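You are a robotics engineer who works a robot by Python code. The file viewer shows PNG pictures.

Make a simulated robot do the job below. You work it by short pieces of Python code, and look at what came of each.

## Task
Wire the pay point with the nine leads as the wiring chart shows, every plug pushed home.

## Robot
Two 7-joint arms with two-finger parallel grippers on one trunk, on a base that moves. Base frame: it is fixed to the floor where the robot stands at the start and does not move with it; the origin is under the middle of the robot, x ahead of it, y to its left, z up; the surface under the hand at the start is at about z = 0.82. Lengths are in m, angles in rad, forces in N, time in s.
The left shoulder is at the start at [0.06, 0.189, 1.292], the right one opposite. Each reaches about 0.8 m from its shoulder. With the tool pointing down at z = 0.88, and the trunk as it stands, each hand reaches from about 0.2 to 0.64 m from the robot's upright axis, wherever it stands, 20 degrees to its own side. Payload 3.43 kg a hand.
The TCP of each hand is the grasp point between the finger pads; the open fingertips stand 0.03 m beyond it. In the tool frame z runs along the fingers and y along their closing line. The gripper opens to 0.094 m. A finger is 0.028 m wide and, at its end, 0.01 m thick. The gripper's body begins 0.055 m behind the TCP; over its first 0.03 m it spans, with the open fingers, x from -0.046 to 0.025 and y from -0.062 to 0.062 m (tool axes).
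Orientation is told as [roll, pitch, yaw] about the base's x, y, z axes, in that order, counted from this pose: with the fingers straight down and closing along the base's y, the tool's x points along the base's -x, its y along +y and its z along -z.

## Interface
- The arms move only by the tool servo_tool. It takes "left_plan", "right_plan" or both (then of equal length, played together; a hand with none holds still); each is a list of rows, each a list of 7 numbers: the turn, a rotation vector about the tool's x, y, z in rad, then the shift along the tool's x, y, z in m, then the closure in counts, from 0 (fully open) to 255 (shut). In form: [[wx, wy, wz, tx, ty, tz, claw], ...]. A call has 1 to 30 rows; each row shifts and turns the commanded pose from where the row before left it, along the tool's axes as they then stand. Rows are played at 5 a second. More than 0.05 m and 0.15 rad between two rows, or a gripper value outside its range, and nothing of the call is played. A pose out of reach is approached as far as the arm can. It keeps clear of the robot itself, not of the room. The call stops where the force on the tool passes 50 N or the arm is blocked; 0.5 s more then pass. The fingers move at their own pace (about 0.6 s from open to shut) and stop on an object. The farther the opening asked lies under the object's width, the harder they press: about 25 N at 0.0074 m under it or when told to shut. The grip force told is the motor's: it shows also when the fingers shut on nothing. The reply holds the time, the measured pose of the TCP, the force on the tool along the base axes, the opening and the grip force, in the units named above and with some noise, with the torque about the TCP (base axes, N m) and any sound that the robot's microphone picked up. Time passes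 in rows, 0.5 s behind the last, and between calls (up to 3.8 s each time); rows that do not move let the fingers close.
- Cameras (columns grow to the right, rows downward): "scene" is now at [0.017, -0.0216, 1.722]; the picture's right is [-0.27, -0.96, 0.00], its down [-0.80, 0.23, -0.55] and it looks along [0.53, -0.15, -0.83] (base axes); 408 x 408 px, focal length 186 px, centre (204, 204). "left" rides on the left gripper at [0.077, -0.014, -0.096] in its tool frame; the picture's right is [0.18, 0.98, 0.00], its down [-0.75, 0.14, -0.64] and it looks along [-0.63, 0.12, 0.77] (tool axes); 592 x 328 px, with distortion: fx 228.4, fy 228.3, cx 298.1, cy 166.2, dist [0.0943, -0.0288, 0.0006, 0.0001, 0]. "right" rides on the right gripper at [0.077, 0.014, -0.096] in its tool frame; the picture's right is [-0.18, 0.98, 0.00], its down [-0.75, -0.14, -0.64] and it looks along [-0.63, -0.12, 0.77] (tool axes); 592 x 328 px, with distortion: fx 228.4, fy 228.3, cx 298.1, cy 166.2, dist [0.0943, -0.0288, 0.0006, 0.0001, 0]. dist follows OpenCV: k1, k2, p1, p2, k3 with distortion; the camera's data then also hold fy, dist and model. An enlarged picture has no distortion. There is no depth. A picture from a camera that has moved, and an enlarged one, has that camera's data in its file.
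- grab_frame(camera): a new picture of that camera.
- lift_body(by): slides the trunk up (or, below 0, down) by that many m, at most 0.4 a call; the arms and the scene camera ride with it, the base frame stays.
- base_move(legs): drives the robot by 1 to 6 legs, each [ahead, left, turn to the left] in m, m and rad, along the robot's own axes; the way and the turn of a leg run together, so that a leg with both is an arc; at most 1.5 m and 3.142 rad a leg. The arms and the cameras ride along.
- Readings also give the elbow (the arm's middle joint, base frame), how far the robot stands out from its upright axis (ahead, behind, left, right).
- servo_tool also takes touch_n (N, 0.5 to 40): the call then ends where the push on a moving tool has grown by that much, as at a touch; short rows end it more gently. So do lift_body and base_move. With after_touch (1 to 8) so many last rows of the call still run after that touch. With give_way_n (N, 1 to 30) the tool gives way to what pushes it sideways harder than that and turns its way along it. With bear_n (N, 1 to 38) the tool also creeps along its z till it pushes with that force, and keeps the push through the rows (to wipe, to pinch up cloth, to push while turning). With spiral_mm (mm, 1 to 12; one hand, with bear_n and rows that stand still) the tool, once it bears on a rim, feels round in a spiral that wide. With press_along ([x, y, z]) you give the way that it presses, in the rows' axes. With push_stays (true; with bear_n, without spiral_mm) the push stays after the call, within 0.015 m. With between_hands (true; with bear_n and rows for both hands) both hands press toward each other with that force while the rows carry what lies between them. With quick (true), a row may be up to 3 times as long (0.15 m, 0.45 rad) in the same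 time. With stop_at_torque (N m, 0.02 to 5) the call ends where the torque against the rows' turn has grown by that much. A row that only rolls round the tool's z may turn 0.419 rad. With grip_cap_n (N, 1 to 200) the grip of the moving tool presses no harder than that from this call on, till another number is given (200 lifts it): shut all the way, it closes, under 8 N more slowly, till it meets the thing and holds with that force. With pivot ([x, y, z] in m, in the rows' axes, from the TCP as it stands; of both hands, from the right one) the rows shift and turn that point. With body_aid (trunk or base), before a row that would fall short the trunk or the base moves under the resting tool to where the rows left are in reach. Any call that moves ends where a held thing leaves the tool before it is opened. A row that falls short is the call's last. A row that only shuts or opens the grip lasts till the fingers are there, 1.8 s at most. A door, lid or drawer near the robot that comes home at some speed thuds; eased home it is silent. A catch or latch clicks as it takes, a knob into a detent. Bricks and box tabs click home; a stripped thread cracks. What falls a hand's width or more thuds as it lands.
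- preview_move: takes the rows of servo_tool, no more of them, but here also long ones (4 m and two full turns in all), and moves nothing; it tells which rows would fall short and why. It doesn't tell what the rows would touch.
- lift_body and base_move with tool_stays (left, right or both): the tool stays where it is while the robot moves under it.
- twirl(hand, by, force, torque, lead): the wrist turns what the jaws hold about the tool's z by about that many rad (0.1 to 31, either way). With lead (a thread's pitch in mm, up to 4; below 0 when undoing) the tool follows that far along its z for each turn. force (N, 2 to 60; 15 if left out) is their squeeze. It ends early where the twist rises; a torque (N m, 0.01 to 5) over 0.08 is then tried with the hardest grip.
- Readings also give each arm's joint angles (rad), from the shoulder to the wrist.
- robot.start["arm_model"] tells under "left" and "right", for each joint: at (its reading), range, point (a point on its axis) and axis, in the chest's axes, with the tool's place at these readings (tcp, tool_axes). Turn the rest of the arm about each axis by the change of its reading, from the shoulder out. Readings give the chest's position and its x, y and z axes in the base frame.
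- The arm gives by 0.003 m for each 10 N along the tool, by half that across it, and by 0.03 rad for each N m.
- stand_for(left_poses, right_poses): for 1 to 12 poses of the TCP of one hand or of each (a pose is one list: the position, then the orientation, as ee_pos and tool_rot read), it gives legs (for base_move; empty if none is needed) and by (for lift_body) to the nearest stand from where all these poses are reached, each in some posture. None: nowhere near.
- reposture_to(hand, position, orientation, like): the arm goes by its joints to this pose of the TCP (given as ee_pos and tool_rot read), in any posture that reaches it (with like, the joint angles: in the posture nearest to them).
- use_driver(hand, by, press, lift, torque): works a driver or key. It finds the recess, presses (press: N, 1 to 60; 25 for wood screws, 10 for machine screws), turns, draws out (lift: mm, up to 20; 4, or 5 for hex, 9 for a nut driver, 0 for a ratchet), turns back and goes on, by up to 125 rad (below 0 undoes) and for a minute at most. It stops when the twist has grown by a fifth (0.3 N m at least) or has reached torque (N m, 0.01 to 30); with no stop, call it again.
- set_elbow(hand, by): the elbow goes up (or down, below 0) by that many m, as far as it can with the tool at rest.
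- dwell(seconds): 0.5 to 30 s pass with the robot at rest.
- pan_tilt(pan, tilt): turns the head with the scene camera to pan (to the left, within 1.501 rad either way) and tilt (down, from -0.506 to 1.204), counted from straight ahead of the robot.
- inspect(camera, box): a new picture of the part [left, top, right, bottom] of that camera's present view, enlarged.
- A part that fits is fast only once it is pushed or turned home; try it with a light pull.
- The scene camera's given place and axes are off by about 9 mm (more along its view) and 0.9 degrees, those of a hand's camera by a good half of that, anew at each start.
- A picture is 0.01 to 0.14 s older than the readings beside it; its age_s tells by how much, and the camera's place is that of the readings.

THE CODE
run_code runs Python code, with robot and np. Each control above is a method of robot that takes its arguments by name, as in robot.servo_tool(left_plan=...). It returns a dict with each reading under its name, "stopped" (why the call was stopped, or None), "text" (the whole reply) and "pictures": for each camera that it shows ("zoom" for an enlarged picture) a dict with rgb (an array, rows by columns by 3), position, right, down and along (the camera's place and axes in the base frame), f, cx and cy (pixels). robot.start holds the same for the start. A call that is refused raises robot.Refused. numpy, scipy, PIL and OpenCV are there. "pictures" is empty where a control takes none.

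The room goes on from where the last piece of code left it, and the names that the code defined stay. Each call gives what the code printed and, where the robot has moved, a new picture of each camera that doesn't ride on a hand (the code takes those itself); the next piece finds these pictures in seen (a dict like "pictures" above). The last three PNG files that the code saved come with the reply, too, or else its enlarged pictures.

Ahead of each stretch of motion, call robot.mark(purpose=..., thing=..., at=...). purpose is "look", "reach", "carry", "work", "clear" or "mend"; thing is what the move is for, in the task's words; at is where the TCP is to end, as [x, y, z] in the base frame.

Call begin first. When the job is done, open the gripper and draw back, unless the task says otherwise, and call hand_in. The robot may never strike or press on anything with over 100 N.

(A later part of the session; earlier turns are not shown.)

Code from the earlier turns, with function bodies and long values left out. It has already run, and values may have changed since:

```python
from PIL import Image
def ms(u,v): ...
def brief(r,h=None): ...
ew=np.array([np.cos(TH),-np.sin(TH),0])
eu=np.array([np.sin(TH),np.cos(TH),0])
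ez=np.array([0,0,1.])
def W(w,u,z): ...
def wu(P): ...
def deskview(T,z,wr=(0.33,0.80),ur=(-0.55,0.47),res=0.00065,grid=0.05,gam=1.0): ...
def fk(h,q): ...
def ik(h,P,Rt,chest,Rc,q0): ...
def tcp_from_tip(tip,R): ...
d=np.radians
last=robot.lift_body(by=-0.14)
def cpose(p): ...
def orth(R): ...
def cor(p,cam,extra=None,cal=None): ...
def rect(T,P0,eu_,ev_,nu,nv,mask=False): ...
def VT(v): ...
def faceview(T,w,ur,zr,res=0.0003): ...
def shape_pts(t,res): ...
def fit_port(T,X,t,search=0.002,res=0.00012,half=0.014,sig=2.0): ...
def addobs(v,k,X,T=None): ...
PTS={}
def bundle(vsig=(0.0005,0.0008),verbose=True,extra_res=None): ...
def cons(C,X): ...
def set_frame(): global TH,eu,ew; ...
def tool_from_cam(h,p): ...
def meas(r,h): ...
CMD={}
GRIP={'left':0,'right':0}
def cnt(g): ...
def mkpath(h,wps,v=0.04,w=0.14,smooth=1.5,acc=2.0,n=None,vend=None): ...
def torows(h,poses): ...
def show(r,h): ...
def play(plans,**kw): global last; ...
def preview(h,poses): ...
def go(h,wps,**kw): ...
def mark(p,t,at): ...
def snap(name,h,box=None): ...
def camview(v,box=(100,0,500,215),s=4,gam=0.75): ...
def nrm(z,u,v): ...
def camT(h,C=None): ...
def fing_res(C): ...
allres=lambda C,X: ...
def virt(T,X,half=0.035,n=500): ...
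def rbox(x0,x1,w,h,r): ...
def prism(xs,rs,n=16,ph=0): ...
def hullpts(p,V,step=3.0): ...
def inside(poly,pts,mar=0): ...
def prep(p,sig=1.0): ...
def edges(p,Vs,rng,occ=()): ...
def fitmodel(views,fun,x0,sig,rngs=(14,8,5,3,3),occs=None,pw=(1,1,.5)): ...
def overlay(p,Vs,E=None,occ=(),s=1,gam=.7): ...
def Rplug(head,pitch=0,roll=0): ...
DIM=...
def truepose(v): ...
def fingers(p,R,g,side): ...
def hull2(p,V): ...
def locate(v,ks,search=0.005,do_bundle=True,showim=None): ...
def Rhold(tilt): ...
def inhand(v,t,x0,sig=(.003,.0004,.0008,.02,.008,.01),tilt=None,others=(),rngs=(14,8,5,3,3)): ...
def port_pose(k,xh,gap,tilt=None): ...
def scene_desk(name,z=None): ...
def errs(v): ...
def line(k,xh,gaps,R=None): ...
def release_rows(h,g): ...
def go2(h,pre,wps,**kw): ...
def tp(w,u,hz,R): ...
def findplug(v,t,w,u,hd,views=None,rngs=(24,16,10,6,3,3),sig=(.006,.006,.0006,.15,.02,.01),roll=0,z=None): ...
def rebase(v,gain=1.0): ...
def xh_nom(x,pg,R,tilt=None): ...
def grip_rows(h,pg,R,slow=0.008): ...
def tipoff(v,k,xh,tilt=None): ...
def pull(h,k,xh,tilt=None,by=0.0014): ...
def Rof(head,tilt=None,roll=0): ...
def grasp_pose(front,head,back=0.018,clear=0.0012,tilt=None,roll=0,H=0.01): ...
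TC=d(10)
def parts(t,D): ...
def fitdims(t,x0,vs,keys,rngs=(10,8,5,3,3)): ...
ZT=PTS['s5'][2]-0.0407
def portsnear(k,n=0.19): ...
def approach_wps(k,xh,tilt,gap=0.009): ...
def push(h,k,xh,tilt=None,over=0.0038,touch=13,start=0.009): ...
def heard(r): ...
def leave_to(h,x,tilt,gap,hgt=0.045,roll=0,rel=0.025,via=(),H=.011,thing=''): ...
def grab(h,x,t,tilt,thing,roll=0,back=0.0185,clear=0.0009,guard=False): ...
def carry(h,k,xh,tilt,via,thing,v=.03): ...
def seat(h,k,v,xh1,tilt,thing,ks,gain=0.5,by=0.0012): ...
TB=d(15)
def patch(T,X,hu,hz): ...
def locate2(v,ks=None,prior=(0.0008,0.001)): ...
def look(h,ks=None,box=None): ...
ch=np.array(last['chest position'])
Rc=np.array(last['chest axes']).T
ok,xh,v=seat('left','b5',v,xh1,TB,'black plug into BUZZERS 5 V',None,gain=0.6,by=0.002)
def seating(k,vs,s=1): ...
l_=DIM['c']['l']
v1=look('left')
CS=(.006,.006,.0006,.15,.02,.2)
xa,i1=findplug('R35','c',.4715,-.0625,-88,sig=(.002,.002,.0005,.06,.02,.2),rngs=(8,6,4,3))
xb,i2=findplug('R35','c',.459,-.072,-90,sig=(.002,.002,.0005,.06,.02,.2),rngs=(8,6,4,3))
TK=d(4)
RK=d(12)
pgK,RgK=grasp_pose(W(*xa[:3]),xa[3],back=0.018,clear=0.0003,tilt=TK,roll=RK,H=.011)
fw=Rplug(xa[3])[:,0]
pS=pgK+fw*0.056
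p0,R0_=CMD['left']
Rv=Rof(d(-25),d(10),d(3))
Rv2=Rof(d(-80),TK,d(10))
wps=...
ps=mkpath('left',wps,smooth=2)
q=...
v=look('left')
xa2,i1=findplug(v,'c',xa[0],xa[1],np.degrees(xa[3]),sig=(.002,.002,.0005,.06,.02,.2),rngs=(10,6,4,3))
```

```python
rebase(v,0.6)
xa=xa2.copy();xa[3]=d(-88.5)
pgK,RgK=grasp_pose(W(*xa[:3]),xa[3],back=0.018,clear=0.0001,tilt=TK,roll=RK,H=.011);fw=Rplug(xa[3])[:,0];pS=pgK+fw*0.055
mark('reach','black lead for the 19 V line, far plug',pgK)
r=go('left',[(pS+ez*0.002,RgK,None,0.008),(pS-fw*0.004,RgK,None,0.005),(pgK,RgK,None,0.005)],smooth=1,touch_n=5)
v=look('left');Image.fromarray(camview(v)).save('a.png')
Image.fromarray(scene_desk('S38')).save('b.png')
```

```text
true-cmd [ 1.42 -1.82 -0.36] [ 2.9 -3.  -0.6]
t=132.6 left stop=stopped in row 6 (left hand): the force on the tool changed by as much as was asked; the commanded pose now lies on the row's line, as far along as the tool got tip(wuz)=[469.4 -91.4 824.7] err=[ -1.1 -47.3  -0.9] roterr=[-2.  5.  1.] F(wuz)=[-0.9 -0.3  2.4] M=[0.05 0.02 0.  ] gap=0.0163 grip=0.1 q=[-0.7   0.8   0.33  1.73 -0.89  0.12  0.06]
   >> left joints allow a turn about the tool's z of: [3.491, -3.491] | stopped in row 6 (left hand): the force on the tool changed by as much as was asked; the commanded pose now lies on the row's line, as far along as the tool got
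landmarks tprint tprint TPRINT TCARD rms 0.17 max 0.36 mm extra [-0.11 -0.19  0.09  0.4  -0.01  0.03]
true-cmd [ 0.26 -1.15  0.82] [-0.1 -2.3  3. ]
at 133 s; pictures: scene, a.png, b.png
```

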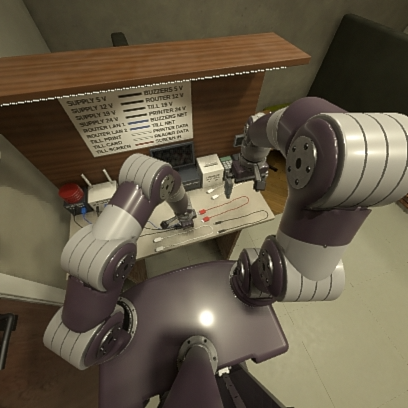

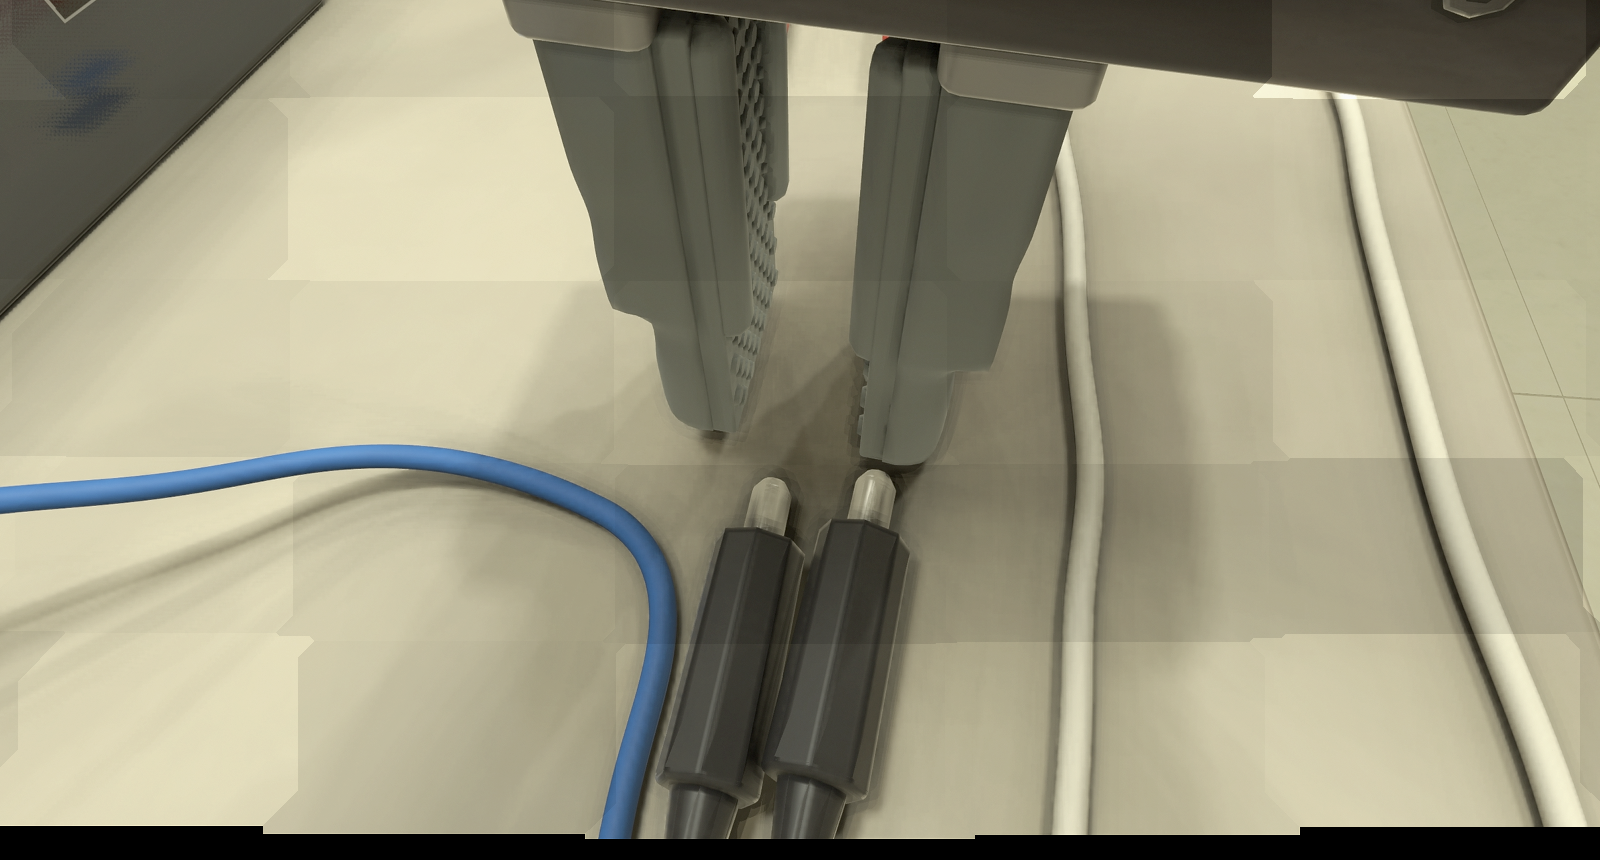

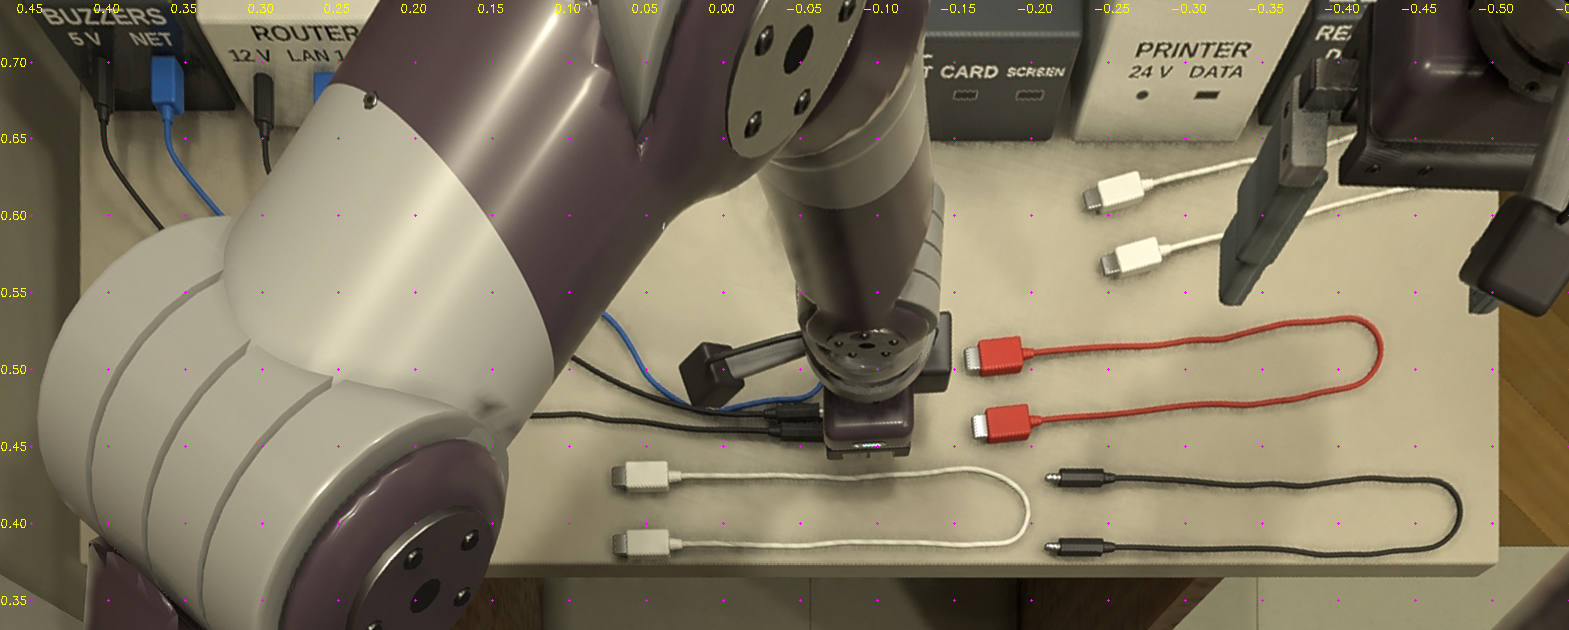

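```python
s_=(meas(last,'left')[0]-pgK)@fw;CMD['left']=(pgK+fw*s_,RgK)
pgK=pgK+ez*0.001+ew*0.0003
r=go('left',[(pgK+fw*(s_-0.003),RgK,None,0.004),(pgK,RgK,None,0.005)],smooth=1,touch_n=6)
v=look('left');Image.fromarray(camview(v)).save('a.png')
Image.fromarray(scene_desk('S39')).save('b.png')
```

```text
t=135.1 left stop=None tip(wuz)=[471.1 -43.5 824. ] err=[ 0.3  0.6 -2.6] roterr=[-5.  3.  3.] F(wuz)=[ 0.5 -0.5 -0.5] M=[-0.01 -0.    0.01] gap=0.0165 grip=0.1 q=[-0.59  0.58  0.67  1.64 -1.08  0.08  0.15]
   >> left joints allow a turn about the tool's z of: [4.363, -3.665]
landmarks t19 t19 T19 TPRINT rms 0.12 max 0.19 mm extra [-0.19  0.52  0.27  0.18 -0.03  0.16]
true-cmd [-0.08 -0.11 -1.41] [-3.1  0.1  4.5]
at 135 s; pictures: scene, a.png, b.png
```

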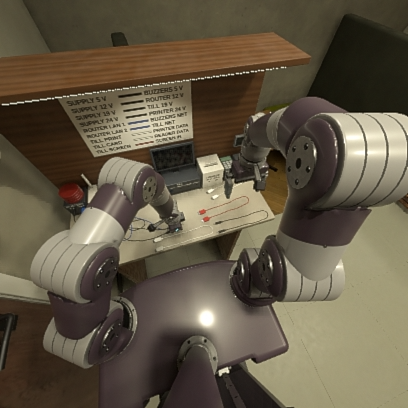

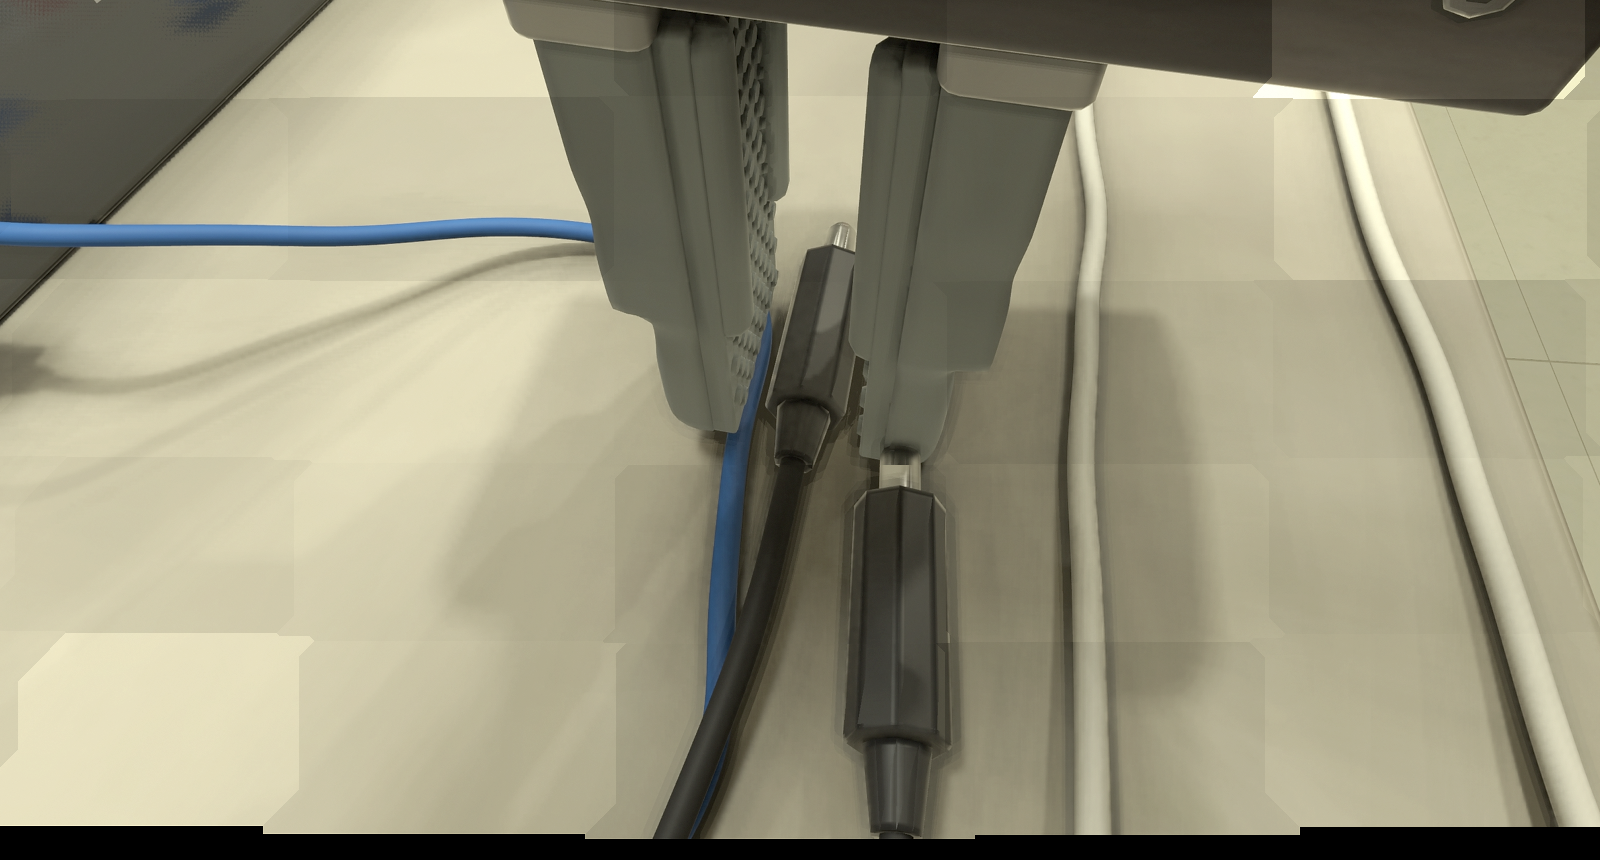

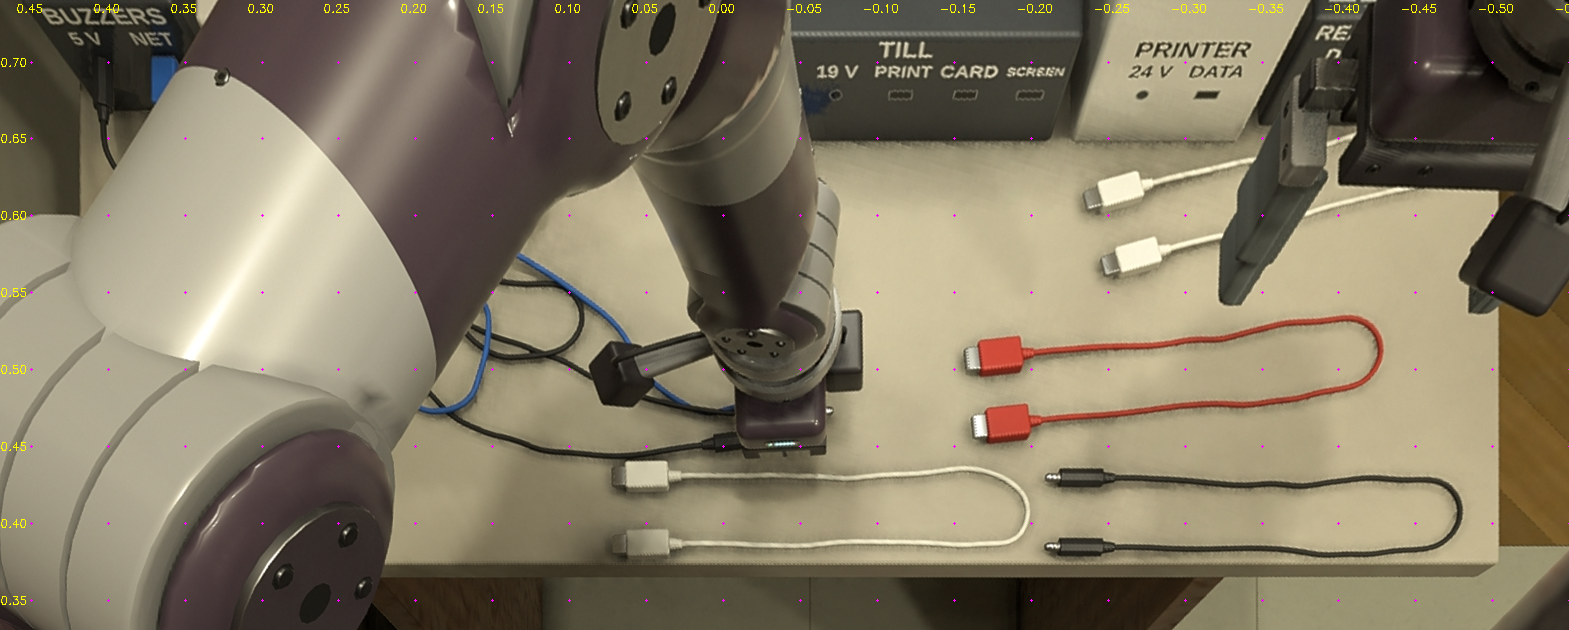

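```python
r=play({'left':[(pgK,RgK,255)]})
v=look('left');Image.fromarray(camview(v)).save('a.png')
p,R=truepose(v);xh=xh_nom(xa,p,R,TK);print(xh)
xh1,im=inhand(v,'c',xh,sig=(.0015,.0004,.0007,.02,.008,.1),tilt=TK);Image.fromarray(im).save('b.png')
```

```text
t=135.7 left stop=None tip(wuz)=[471.  -43.7 824. ] err=[ 0.1  0.4 -2.6] roterr=[-3.  4.  5.] F(wuz)=[-1.4  0.6  0.1] M=[0.02 0.01 0.  ] gap=0.0110 grip=25.1 q=[-0.59  0.59  0.66  1.64 -1.07  0.08  0.14]
   >> left joints allow a turn about the tool's z of: [4.363, -3.665]
landmarks t19 t19 T19 TPRINT rms 0.12 max 0.19 mm extra [-0.21  0.52  0.24  0.19 -0.03  0.17]
true-cmd [-0.35 -0.33 -1.33] [-1.9  1.4  4.5]
[0.0176422  0.         0.00213981 0.         0.         0.        ]
inhand [17.54 -0.39  1.91  2.97 -3.8  97.82] +- [ 0.44  0.12  0.52 16.04  3.43 54.37] front [470.3 -61.9 827.1]
at 136 s; pictures: scene, a.png, b.png
```

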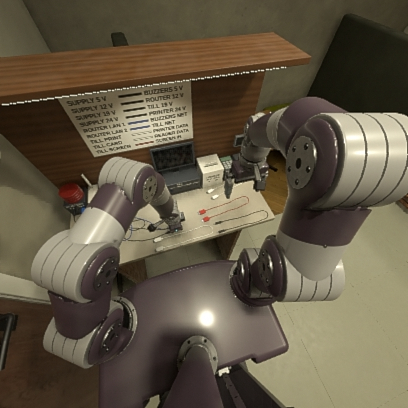

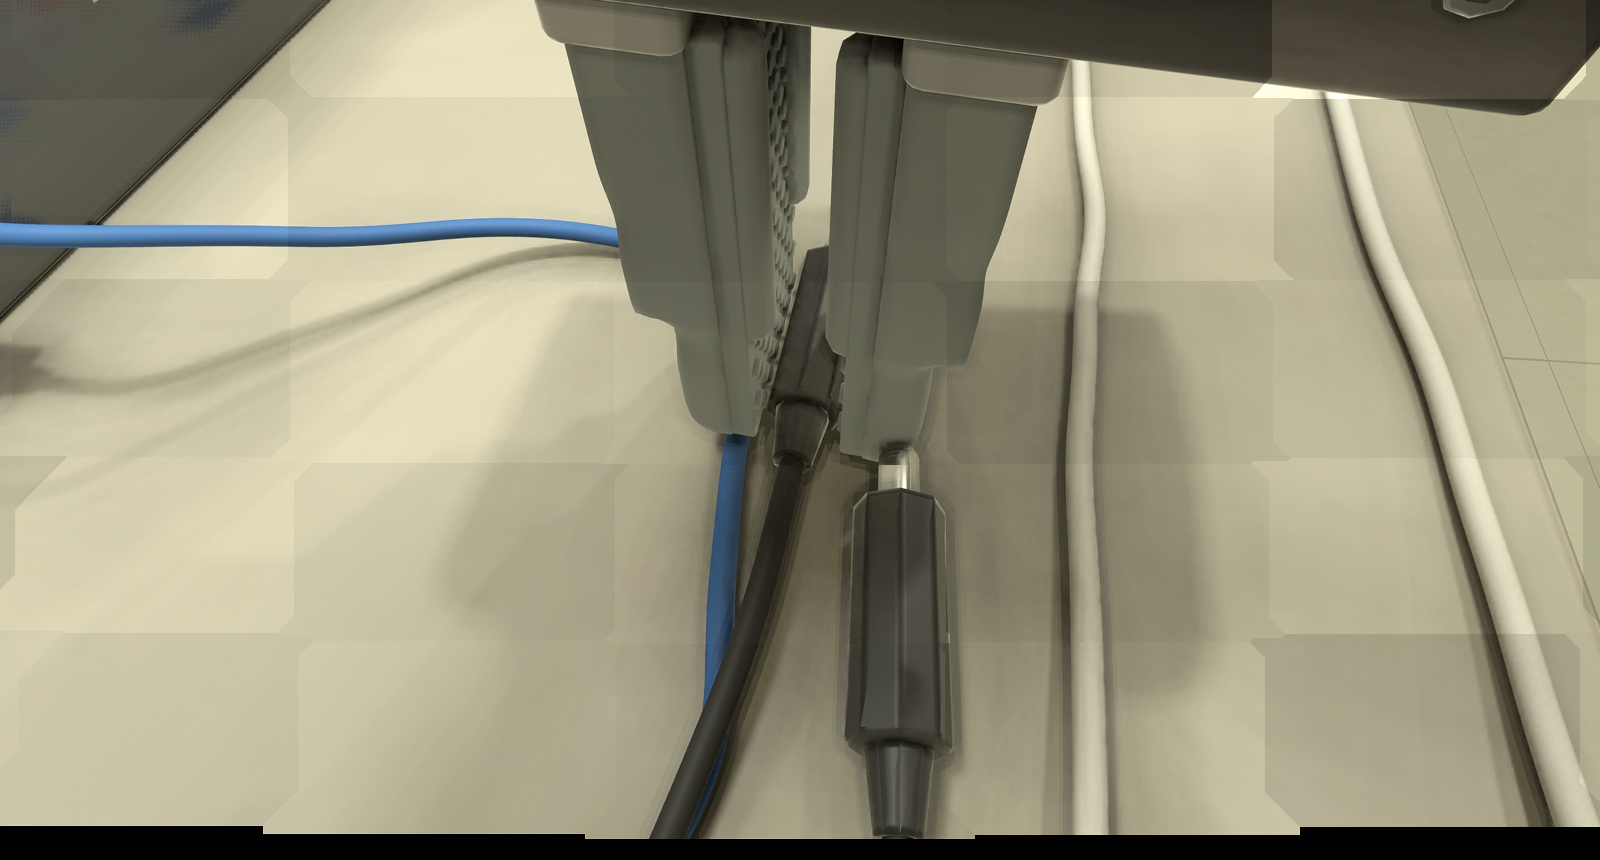

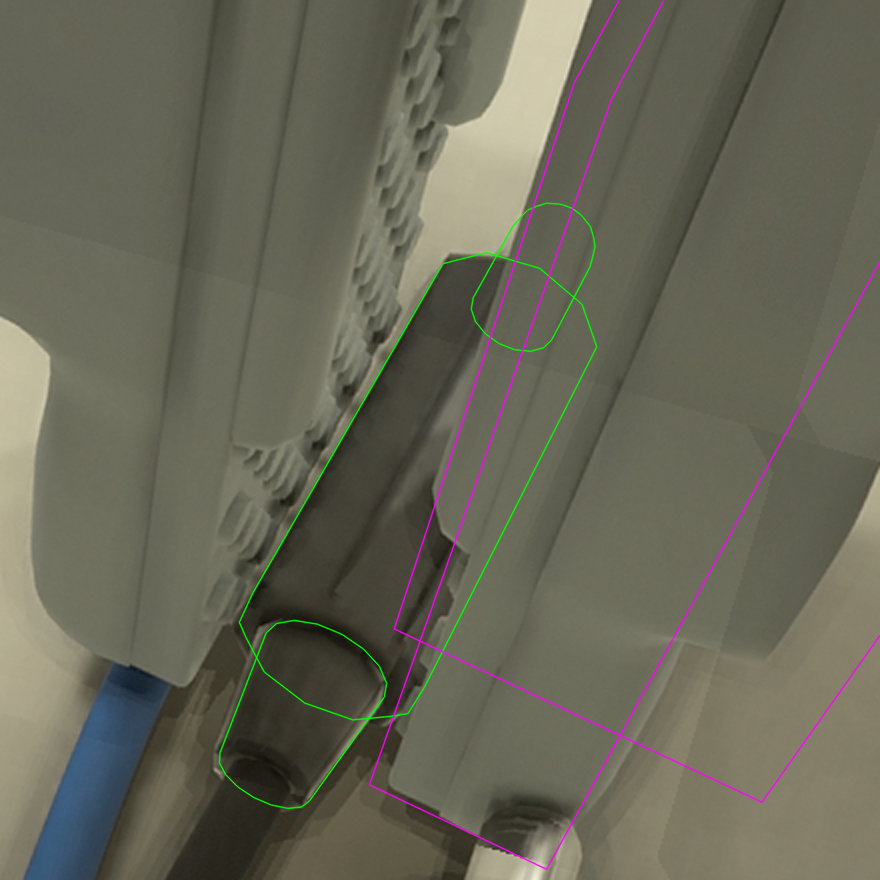

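```python
rebase(v,0.6)
xh=np.array([.0176,-.0001,.002,0,0,0])
R1_=Rof(d(-75),TK,d(8));R2_=Rof(d(-40),TK,d(3));R3_=Rof(d(-5),TK)
r=carry('left','s19',xh,TK,[(pgK+ez*0.022-fw*0.0-eu*0.002,RgK,None,0.015),(tp(0.495,-0.02,0.055,R1_),R1_,None),(tp(0.55,0.03,0.07,R2_),R2_,None),(tp(0.59,0.062,0.055,R3_),R3_,None)],'black lead to SUPPLY 19 V')
v=look('left')
xh1,im=inhand(v,'c',xh,sig=(.001,.0004,.0006,.02,.008,.1),tilt=TK);Image.fromarray(im).save('b.png');Image.fromarray(camview(v,(0,0,592,215),2.7)).save('a.png');e=tipoff(v,'s19',xh1,TK)
Image.fromarray(scene_desk('S40')).save('c.png')
```

```text
true-cmd [-0.35 -0.33 -1.33] [-1.9  1.4  4.5]
t=139.6 left stop=None tip(wuz)=[623.2  66.3 860.7] err=[0.6 0.4 0.4] roterr=[ 0.  1. -6.] F(wuz)=[ 0.1 -0.4  0.4] M=[ 0.    0.   -0.01] gap=0.0109 grip=25.0 q=[-0.2   1.12 -0.18  1.56 -0.03  0.57  0.25]
   >> left joints allow a turn about the tool's z of: [3.142, -2.618]
landmarks lan1 lan1 lan2 lan2 s5 s5 s24 s24 tnet tnet t19 S24 T19 rms 0.12 max 0.35 mm extra [-0.44  0.52 -0.6  -0.48  0.57  0.99]
true-cmd [ 1.96 -0.29  0.47] [ 0.9  0.7 -4.4]
inhand [ 17.12  -0.49   1.8    1.67 -10.9   93.83] +- [ 0.4   0.13  0.47 15.94  3.77 64.2 ] front [641.8  65.1 862.5]
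plug tip - port (mm) [-7.54 -0.88  0.24] angles [ 5.43  0.1  -0.88]
at 140 s; pictures: scene, b.png, a.png, c.png
```

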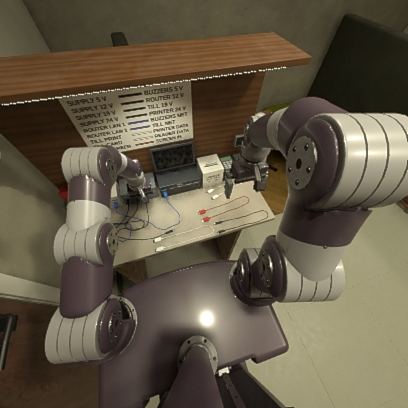

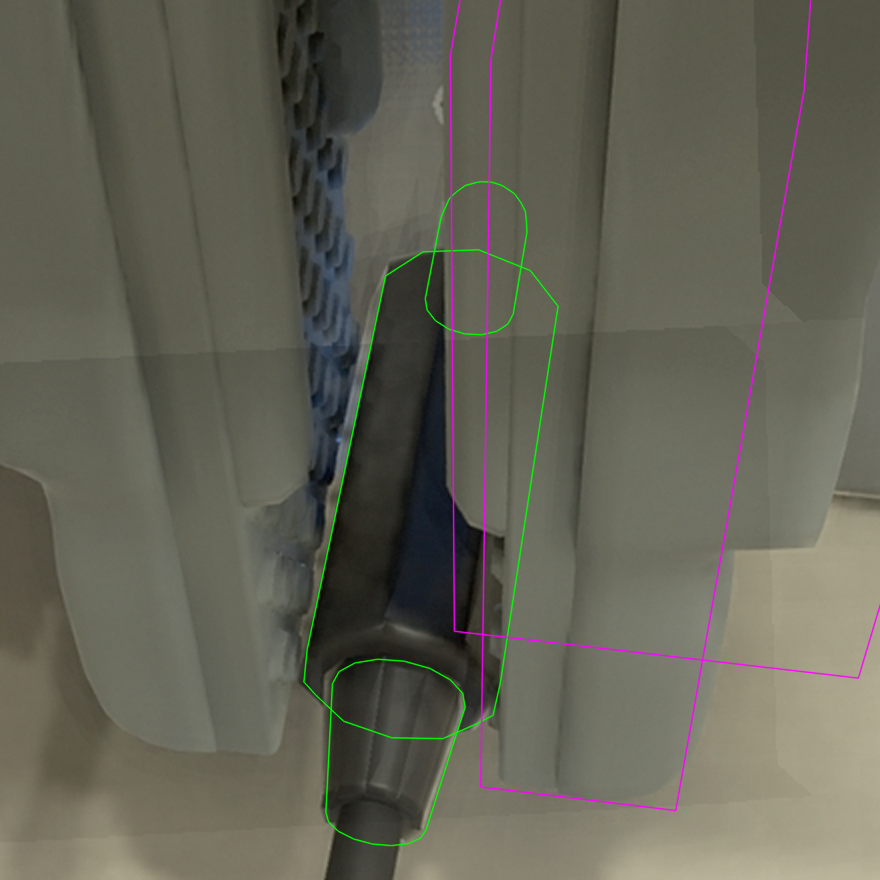

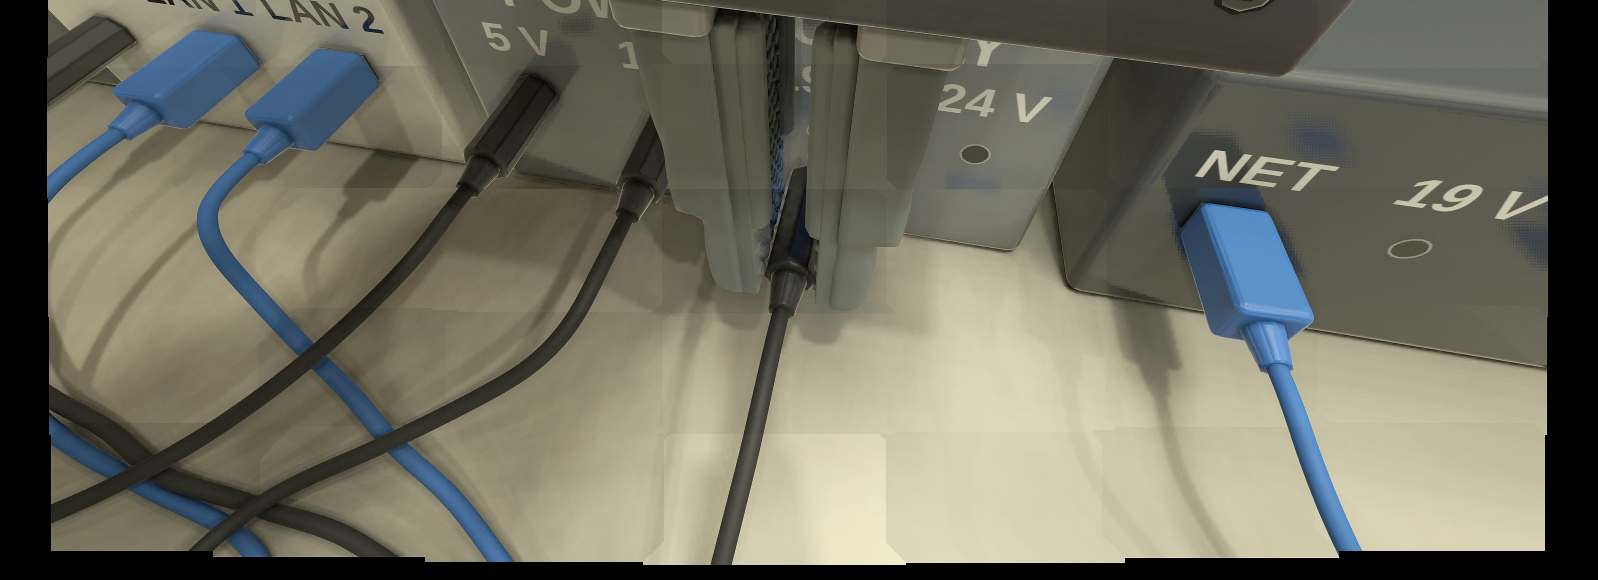

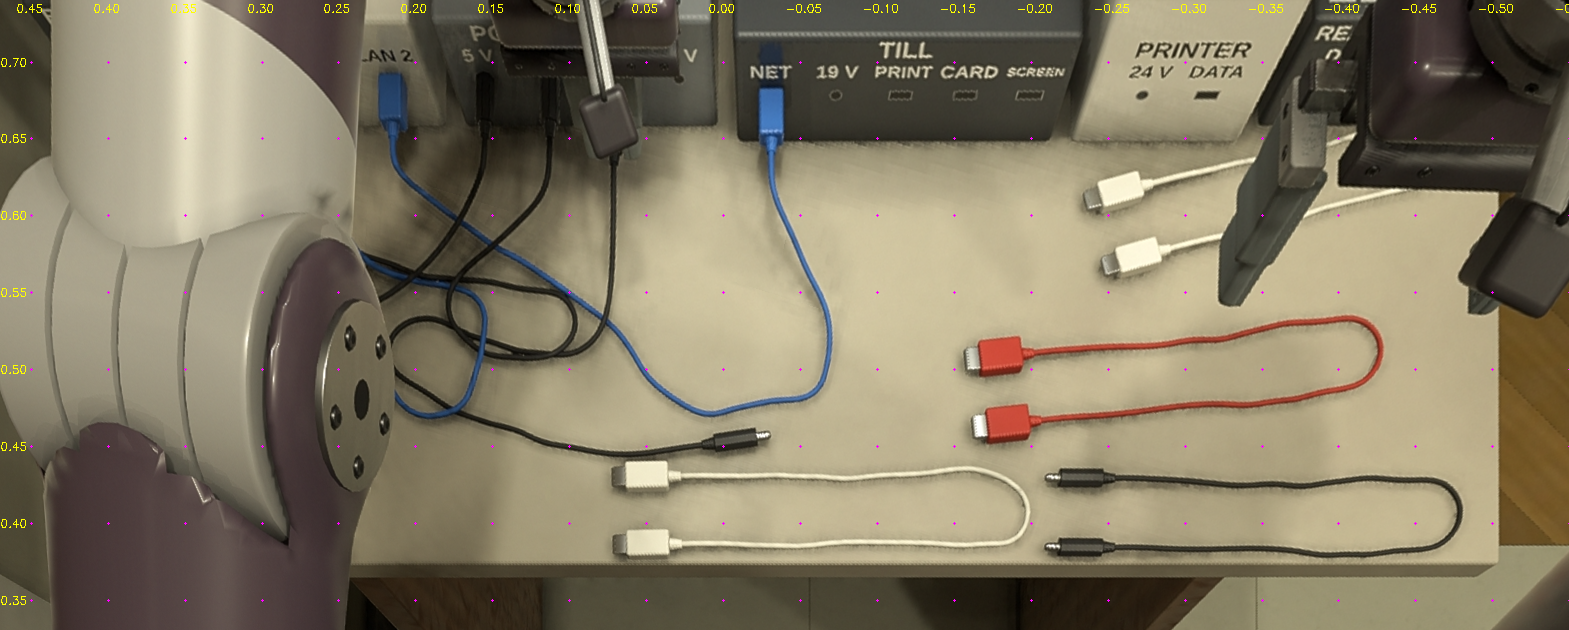

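```python
xh1[1]=-.0002;xh1[4]=-.004;xh1[0]=.0173
ok,xh,v=seat('left','s19',v,xh1,TK,'black plug into SUPPLY 19 V',None,gain=0.5,by=0.002)
```

```text
true-cmd [ 1.96 -0.29  0.47] [ 0.9  0.7 -4.4]
t=142.3 left stop=None tip(wuz)=[640.7  66.2 861.2] err=[-4.2  0.2  0.7] roterr=[ 2. 10.  2.] F(wuz)=[-8.2 -1.2  3.1] M=[-0.03  0.19 -0.02] gap=0.0107 grip=24.5 q=[-0.19  1.18 -0.2   1.44 -0.02  0.65  0.24]
   >> left joints allow a turn about the tool's z of: [3.142, -2.618] | heard: snap
landmarks lan1 lan1 lan2 lan2 s5 s12 s24 s24 tnet tnet S24 T19 rms 0.10 max 0.25 mm extra [-0.23 -0.32  0.54 -0.36  1.09  0.28]
true-cmd [-3.78 -0.36  0.69] [ 2.1 10.2  1.4]
plug tip - port (mm) [ 9.18 -0.26  0.39] angles [0.12 0.59 0.08]
t=142.9 left stop=None tip(wuz)=[640.6  66.2 861. ] err=[1.1 0.2 0.5] roterr=[-0. -0.  2.] F(wuz)=[ 4.4 -1.3 -0.6] M=[ 0.   -0.14 -0.03] gap=0.0107 grip=25.0 q=[-0.19  1.16 -0.19  1.48 -0.03  0.62  0.25]
   >> left joints allow a turn about the tool's z of: [3.142, -2.618]
mean force None
at 143 s; pictures: scene, a.png
```

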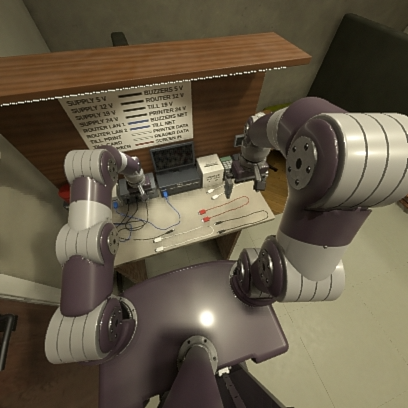

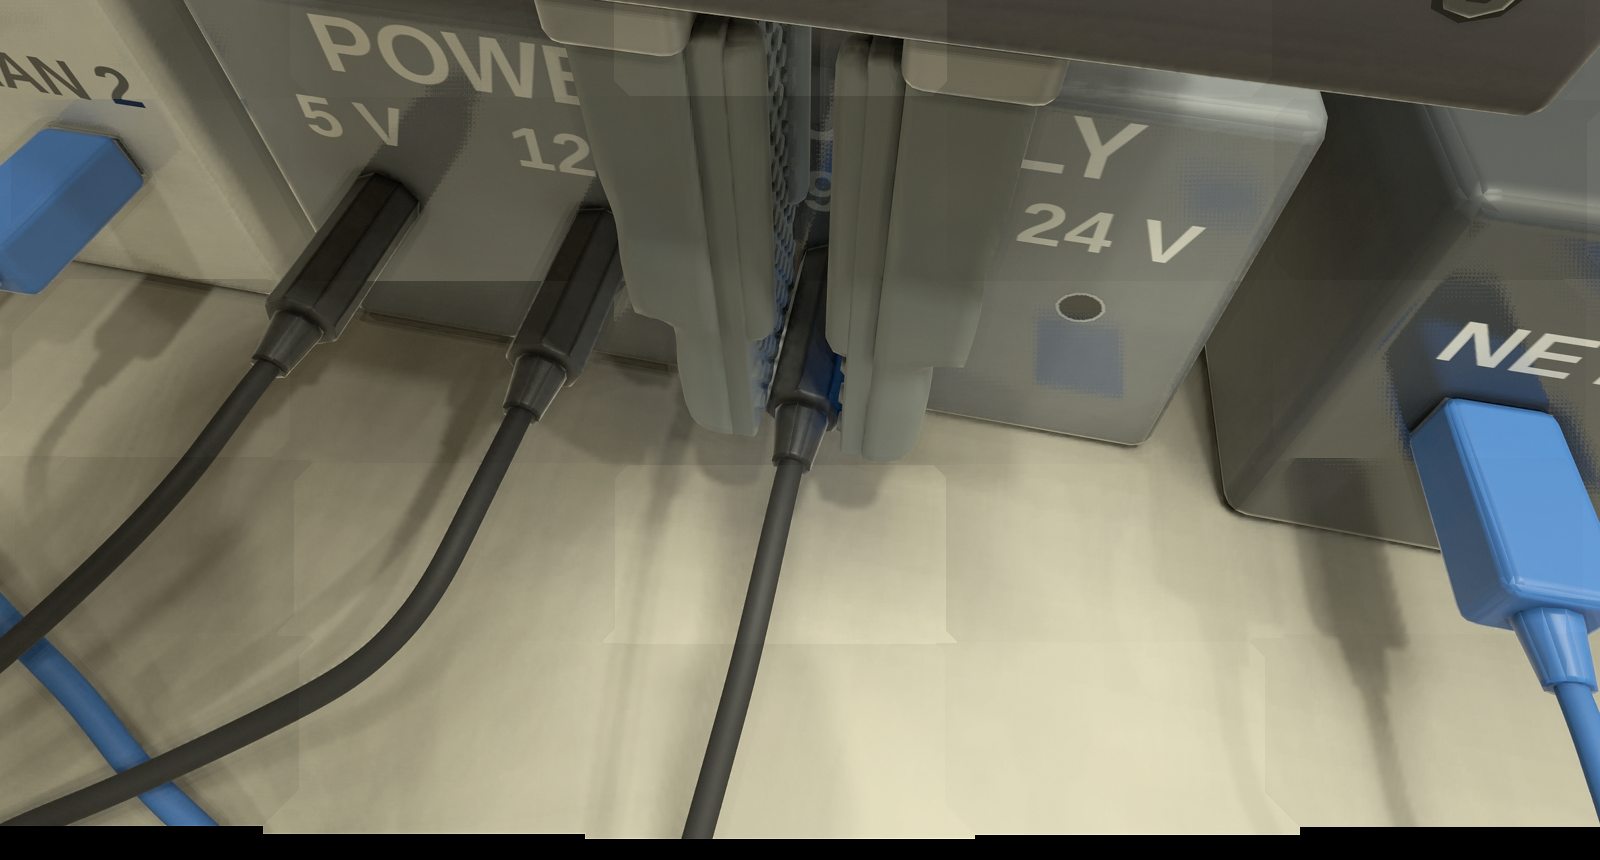

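```python
Image.fromarray(scene_desk('S42')).save('b.png')
x,im=findplug('S42','c',.456,-.021,-83,sig=(.004,.004,.0004,.1,.01,.1),rngs=(20,14,10,6))
assert abs(x[0]-.456)<.006 and abs(x[1]+.021)<.006
Rv=Rof(d(-35),TC)
r=leave_to('left',x,TC,0.0165,rel=0.021,via=[(tp(0.55,0.04,0.085,Rv),Rv,None)],thing='black lead for the 19 V line, second plug')
v=look('left');Image.fromarray(camview(v)).save('a.png')
x,im=findplug(v,'c',x[0],x[1],np.degrees(x[3]),sig=CS,rngs=(16,10,6,3,3));Image.fromarray(im).save('c.png')
Image.fromarray(deskview(VT(v),ZT+.0022,(0.40,0.50),(-0.06,0.07),0.00012,0.01,.8)).save('b.png')
```

```text
plug [455.2 -21.6 827.1] [-81.4  -0.2  -8.3] +- [0.2  0.07 0.4 ] [0.3 0.5 0.8] height over desk 5.4
rows 16
t=147.2 left stop=None tip(wuz)=[449.3   4.6 868.8] err=[-2.2  0.6 -0.5] roterr=[ 1. -4.  2.] F(wuz)=[-0.1  0.1  0.2] M=[-0.01  0.02  0.03] gap=0.0170 grip=0.2 q=[-0.38  0.61  0.33  1.99  0.88  0.18 -1.87]
   >> left joints allow a turn about the tool's z of: [1.571, -5.061]
landmarks tnet tnet S24 T19 rms 0.12 max 0.18 mm extra [-1.11  1.02  0.06 -0.17 -0.15  0.29]
true-cmd [-1.89  0.02 -0.59] [ 3.4 -5.6  1.9]
plug [454.7 -20.4 828. ] [-81.3   0.8 -10.8] +- [0.12 0.38 0.48] [0.2 0.6 4. ] height over desk 6.3
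at 147 s; pictures: scene, a.png, c.png, b.png
```

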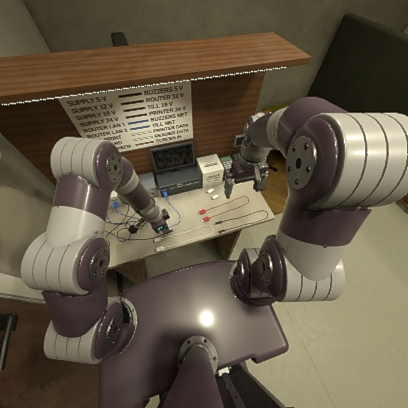

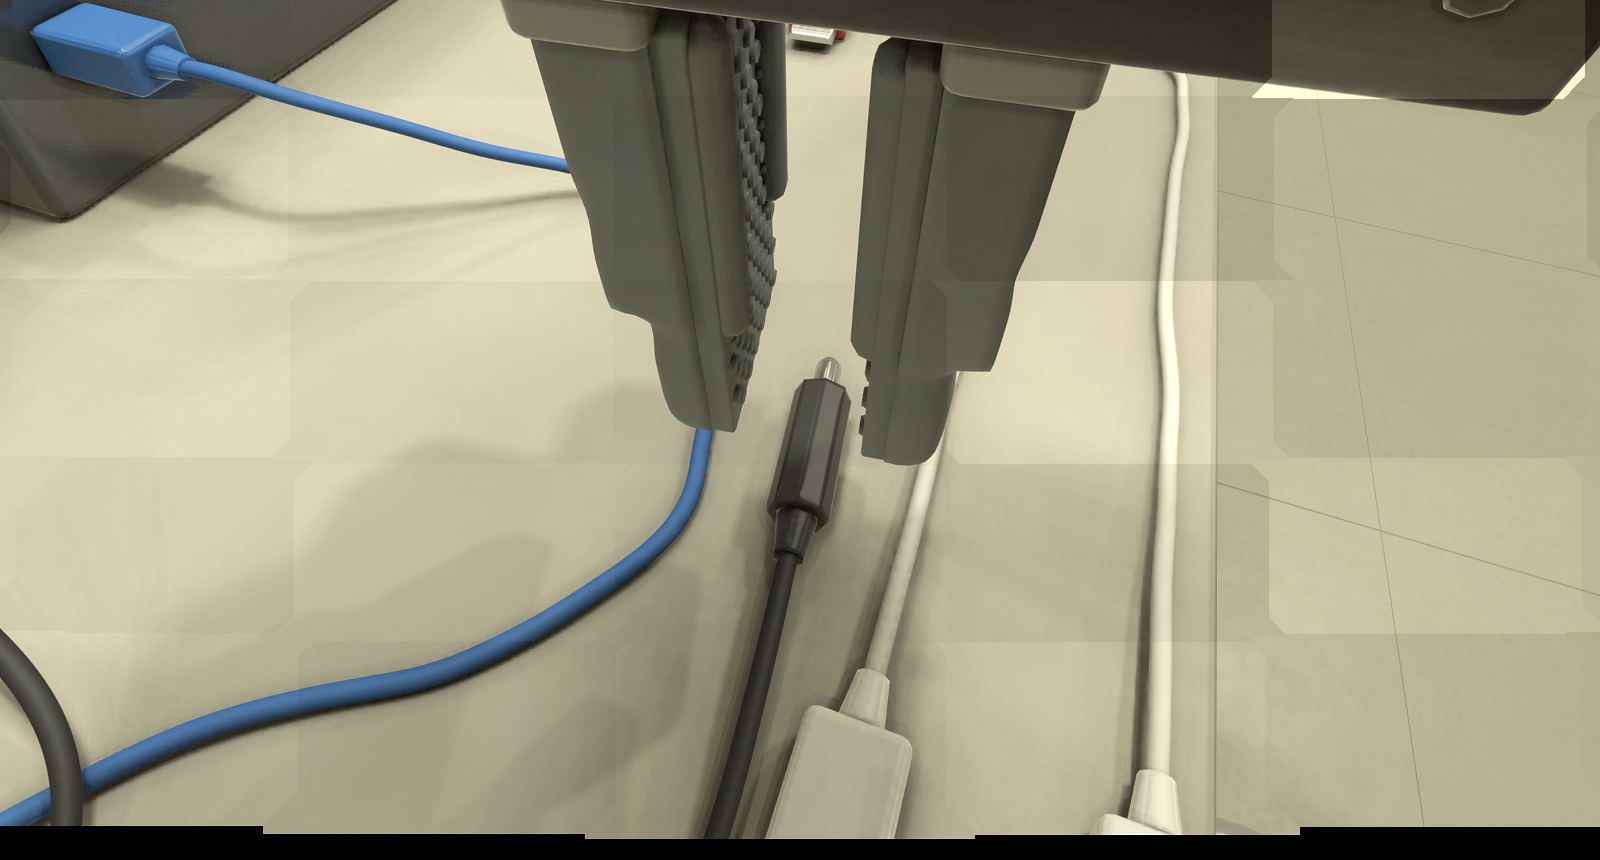

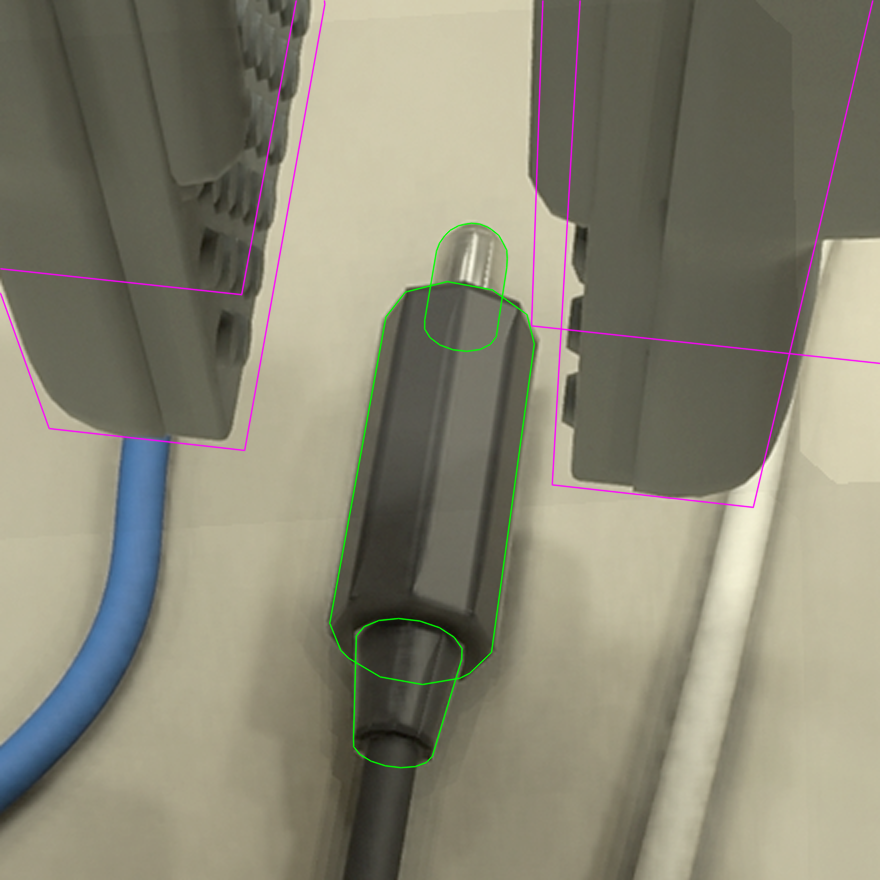

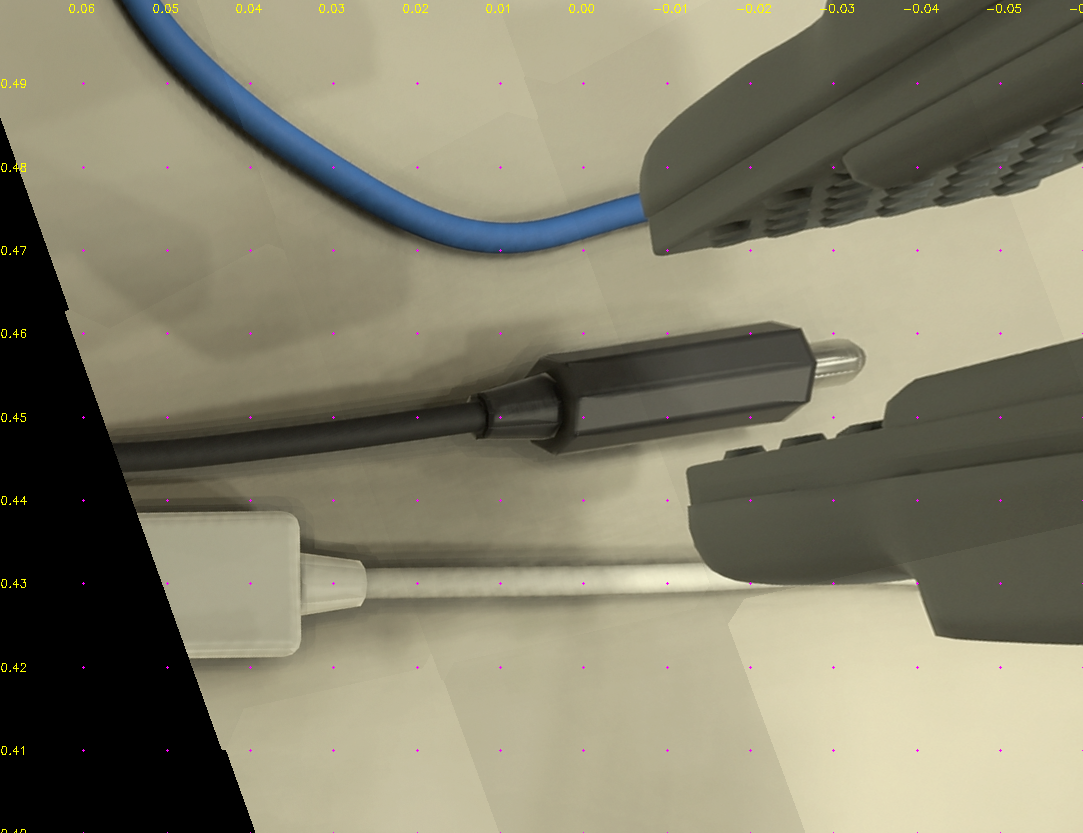

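```python
rebase(v,0.5);x[1]-=.0005;x[2]=ZT+.0055;x[0]+=.0003
GRIP['left']=cnt(.0152)
pg,Rg,xh=grab('left',x,'c',TC,'black lead for the 19 V line, second plug',guard=True);print(xh)
R1_=Rof(d(-70),TC);R2_=Rof(d(-35),TC);R3_=Rof(d(-4),TC)
r=carry('left','t19',xh,TC,[(pg+ez*0.025+ew*0.002,Rg,None,0.018),(tp(0.48,-0.015,0.06,R1_),R1_,None),(tp(0.54,-0.055,0.075,R2_),R2_,None,0.025),(tp(0.582,-0.071,0.058,R3_),R3_,None,0.022)],'black lead to TILL 19 V')
v=look('left')
xh1,im=inhand(v,'c',xh,sig=(.0015,.0003,.0007,.02,.005,.1),tilt=TC);Image.fromarray(im).save('b.png');Image.fromarray(camview(v,(0,0,592,215),2.7)).save('a.png');e=tipoff(v,'t19',xh1,TC)
Image.fromarray(scene_desk('S43')).save('c.png')
```

```text
true-cmd [-1.89  0.02 -0.59] [ 3.4 -5.6  1.9]
t=149.3 left stop=None tip(wuz)=[450.   -1.7 825.4] err=[-2.2  0.9  0.4] roterr=[-0.  1.  0.] F(wuz)=[0.1 0.2 0. ] M=[-0.04  0.01 -0.01] gap=0.0148 grip=0.1 q=[-0.39  0.67  0.48  1.83  1.14  0.16 -2.12]
   >> left joints allow a turn about the tool's z of: [1.571, -5.585]
t=150.0 left stop=None tip(wuz)=[450.   -1.8 825.1] err=[-2.2  0.7  0.2] roterr=[2. 1. 0.] F(wuz)=[0.6 0.9 0.4] M=[ 0.   -0.01 -0.01] gap=0.0105 grip=24.7 q=[-0.39  0.67  0.47  1.83  1.14  0.16 -2.12]
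   >> left joints allow a turn about the tool's z of: [1.571, -5.585]
[0.0185     0.         0.00216893 0.         0.         0.        ]
t=153.9 left stop=None tip(wuz)=[609.9 -72.2 859.1] err=[-1.9 -1.  -0.9] roterr=[-1.  3. -0.] F(wuz)=[ 0.7 -0.5 -0.2] M=[0.02 0.02 0.02] gap=0.0105 grip=25.2 q=[-0.49  1.18 -0.19  1.46 -0.16  0.55  0.65]
   >> left joints allow a turn about the tool's z of: [3.665, -2.269]
landmarks s5 s5 s12 s12 s19 s19 s24 s24 tprint tcard tcard tscr tscr S24 TPRINT TCARD TSCR rms 0.09 max 0.33 mm extra [ 0.53  0.16 -0.75 -0.16 -0.25  0.72]
true-cmd [ 0.05 -1.29  0.27] [-1.9  3.3 -1.8]
inhand [ 17.84   0.07   2.04   2.12   3.15 -68.41] +- [ 0.51  0.11  0.48 12.72  3.4  58.32] front [629.7 -72.5 862.3]
plug tip - port (mm) [-9.7  -1.31  0.01] angles [-4.03  0.31  0.09]
at 154 s; pictures: scene, b.png, a.png, c.png
```

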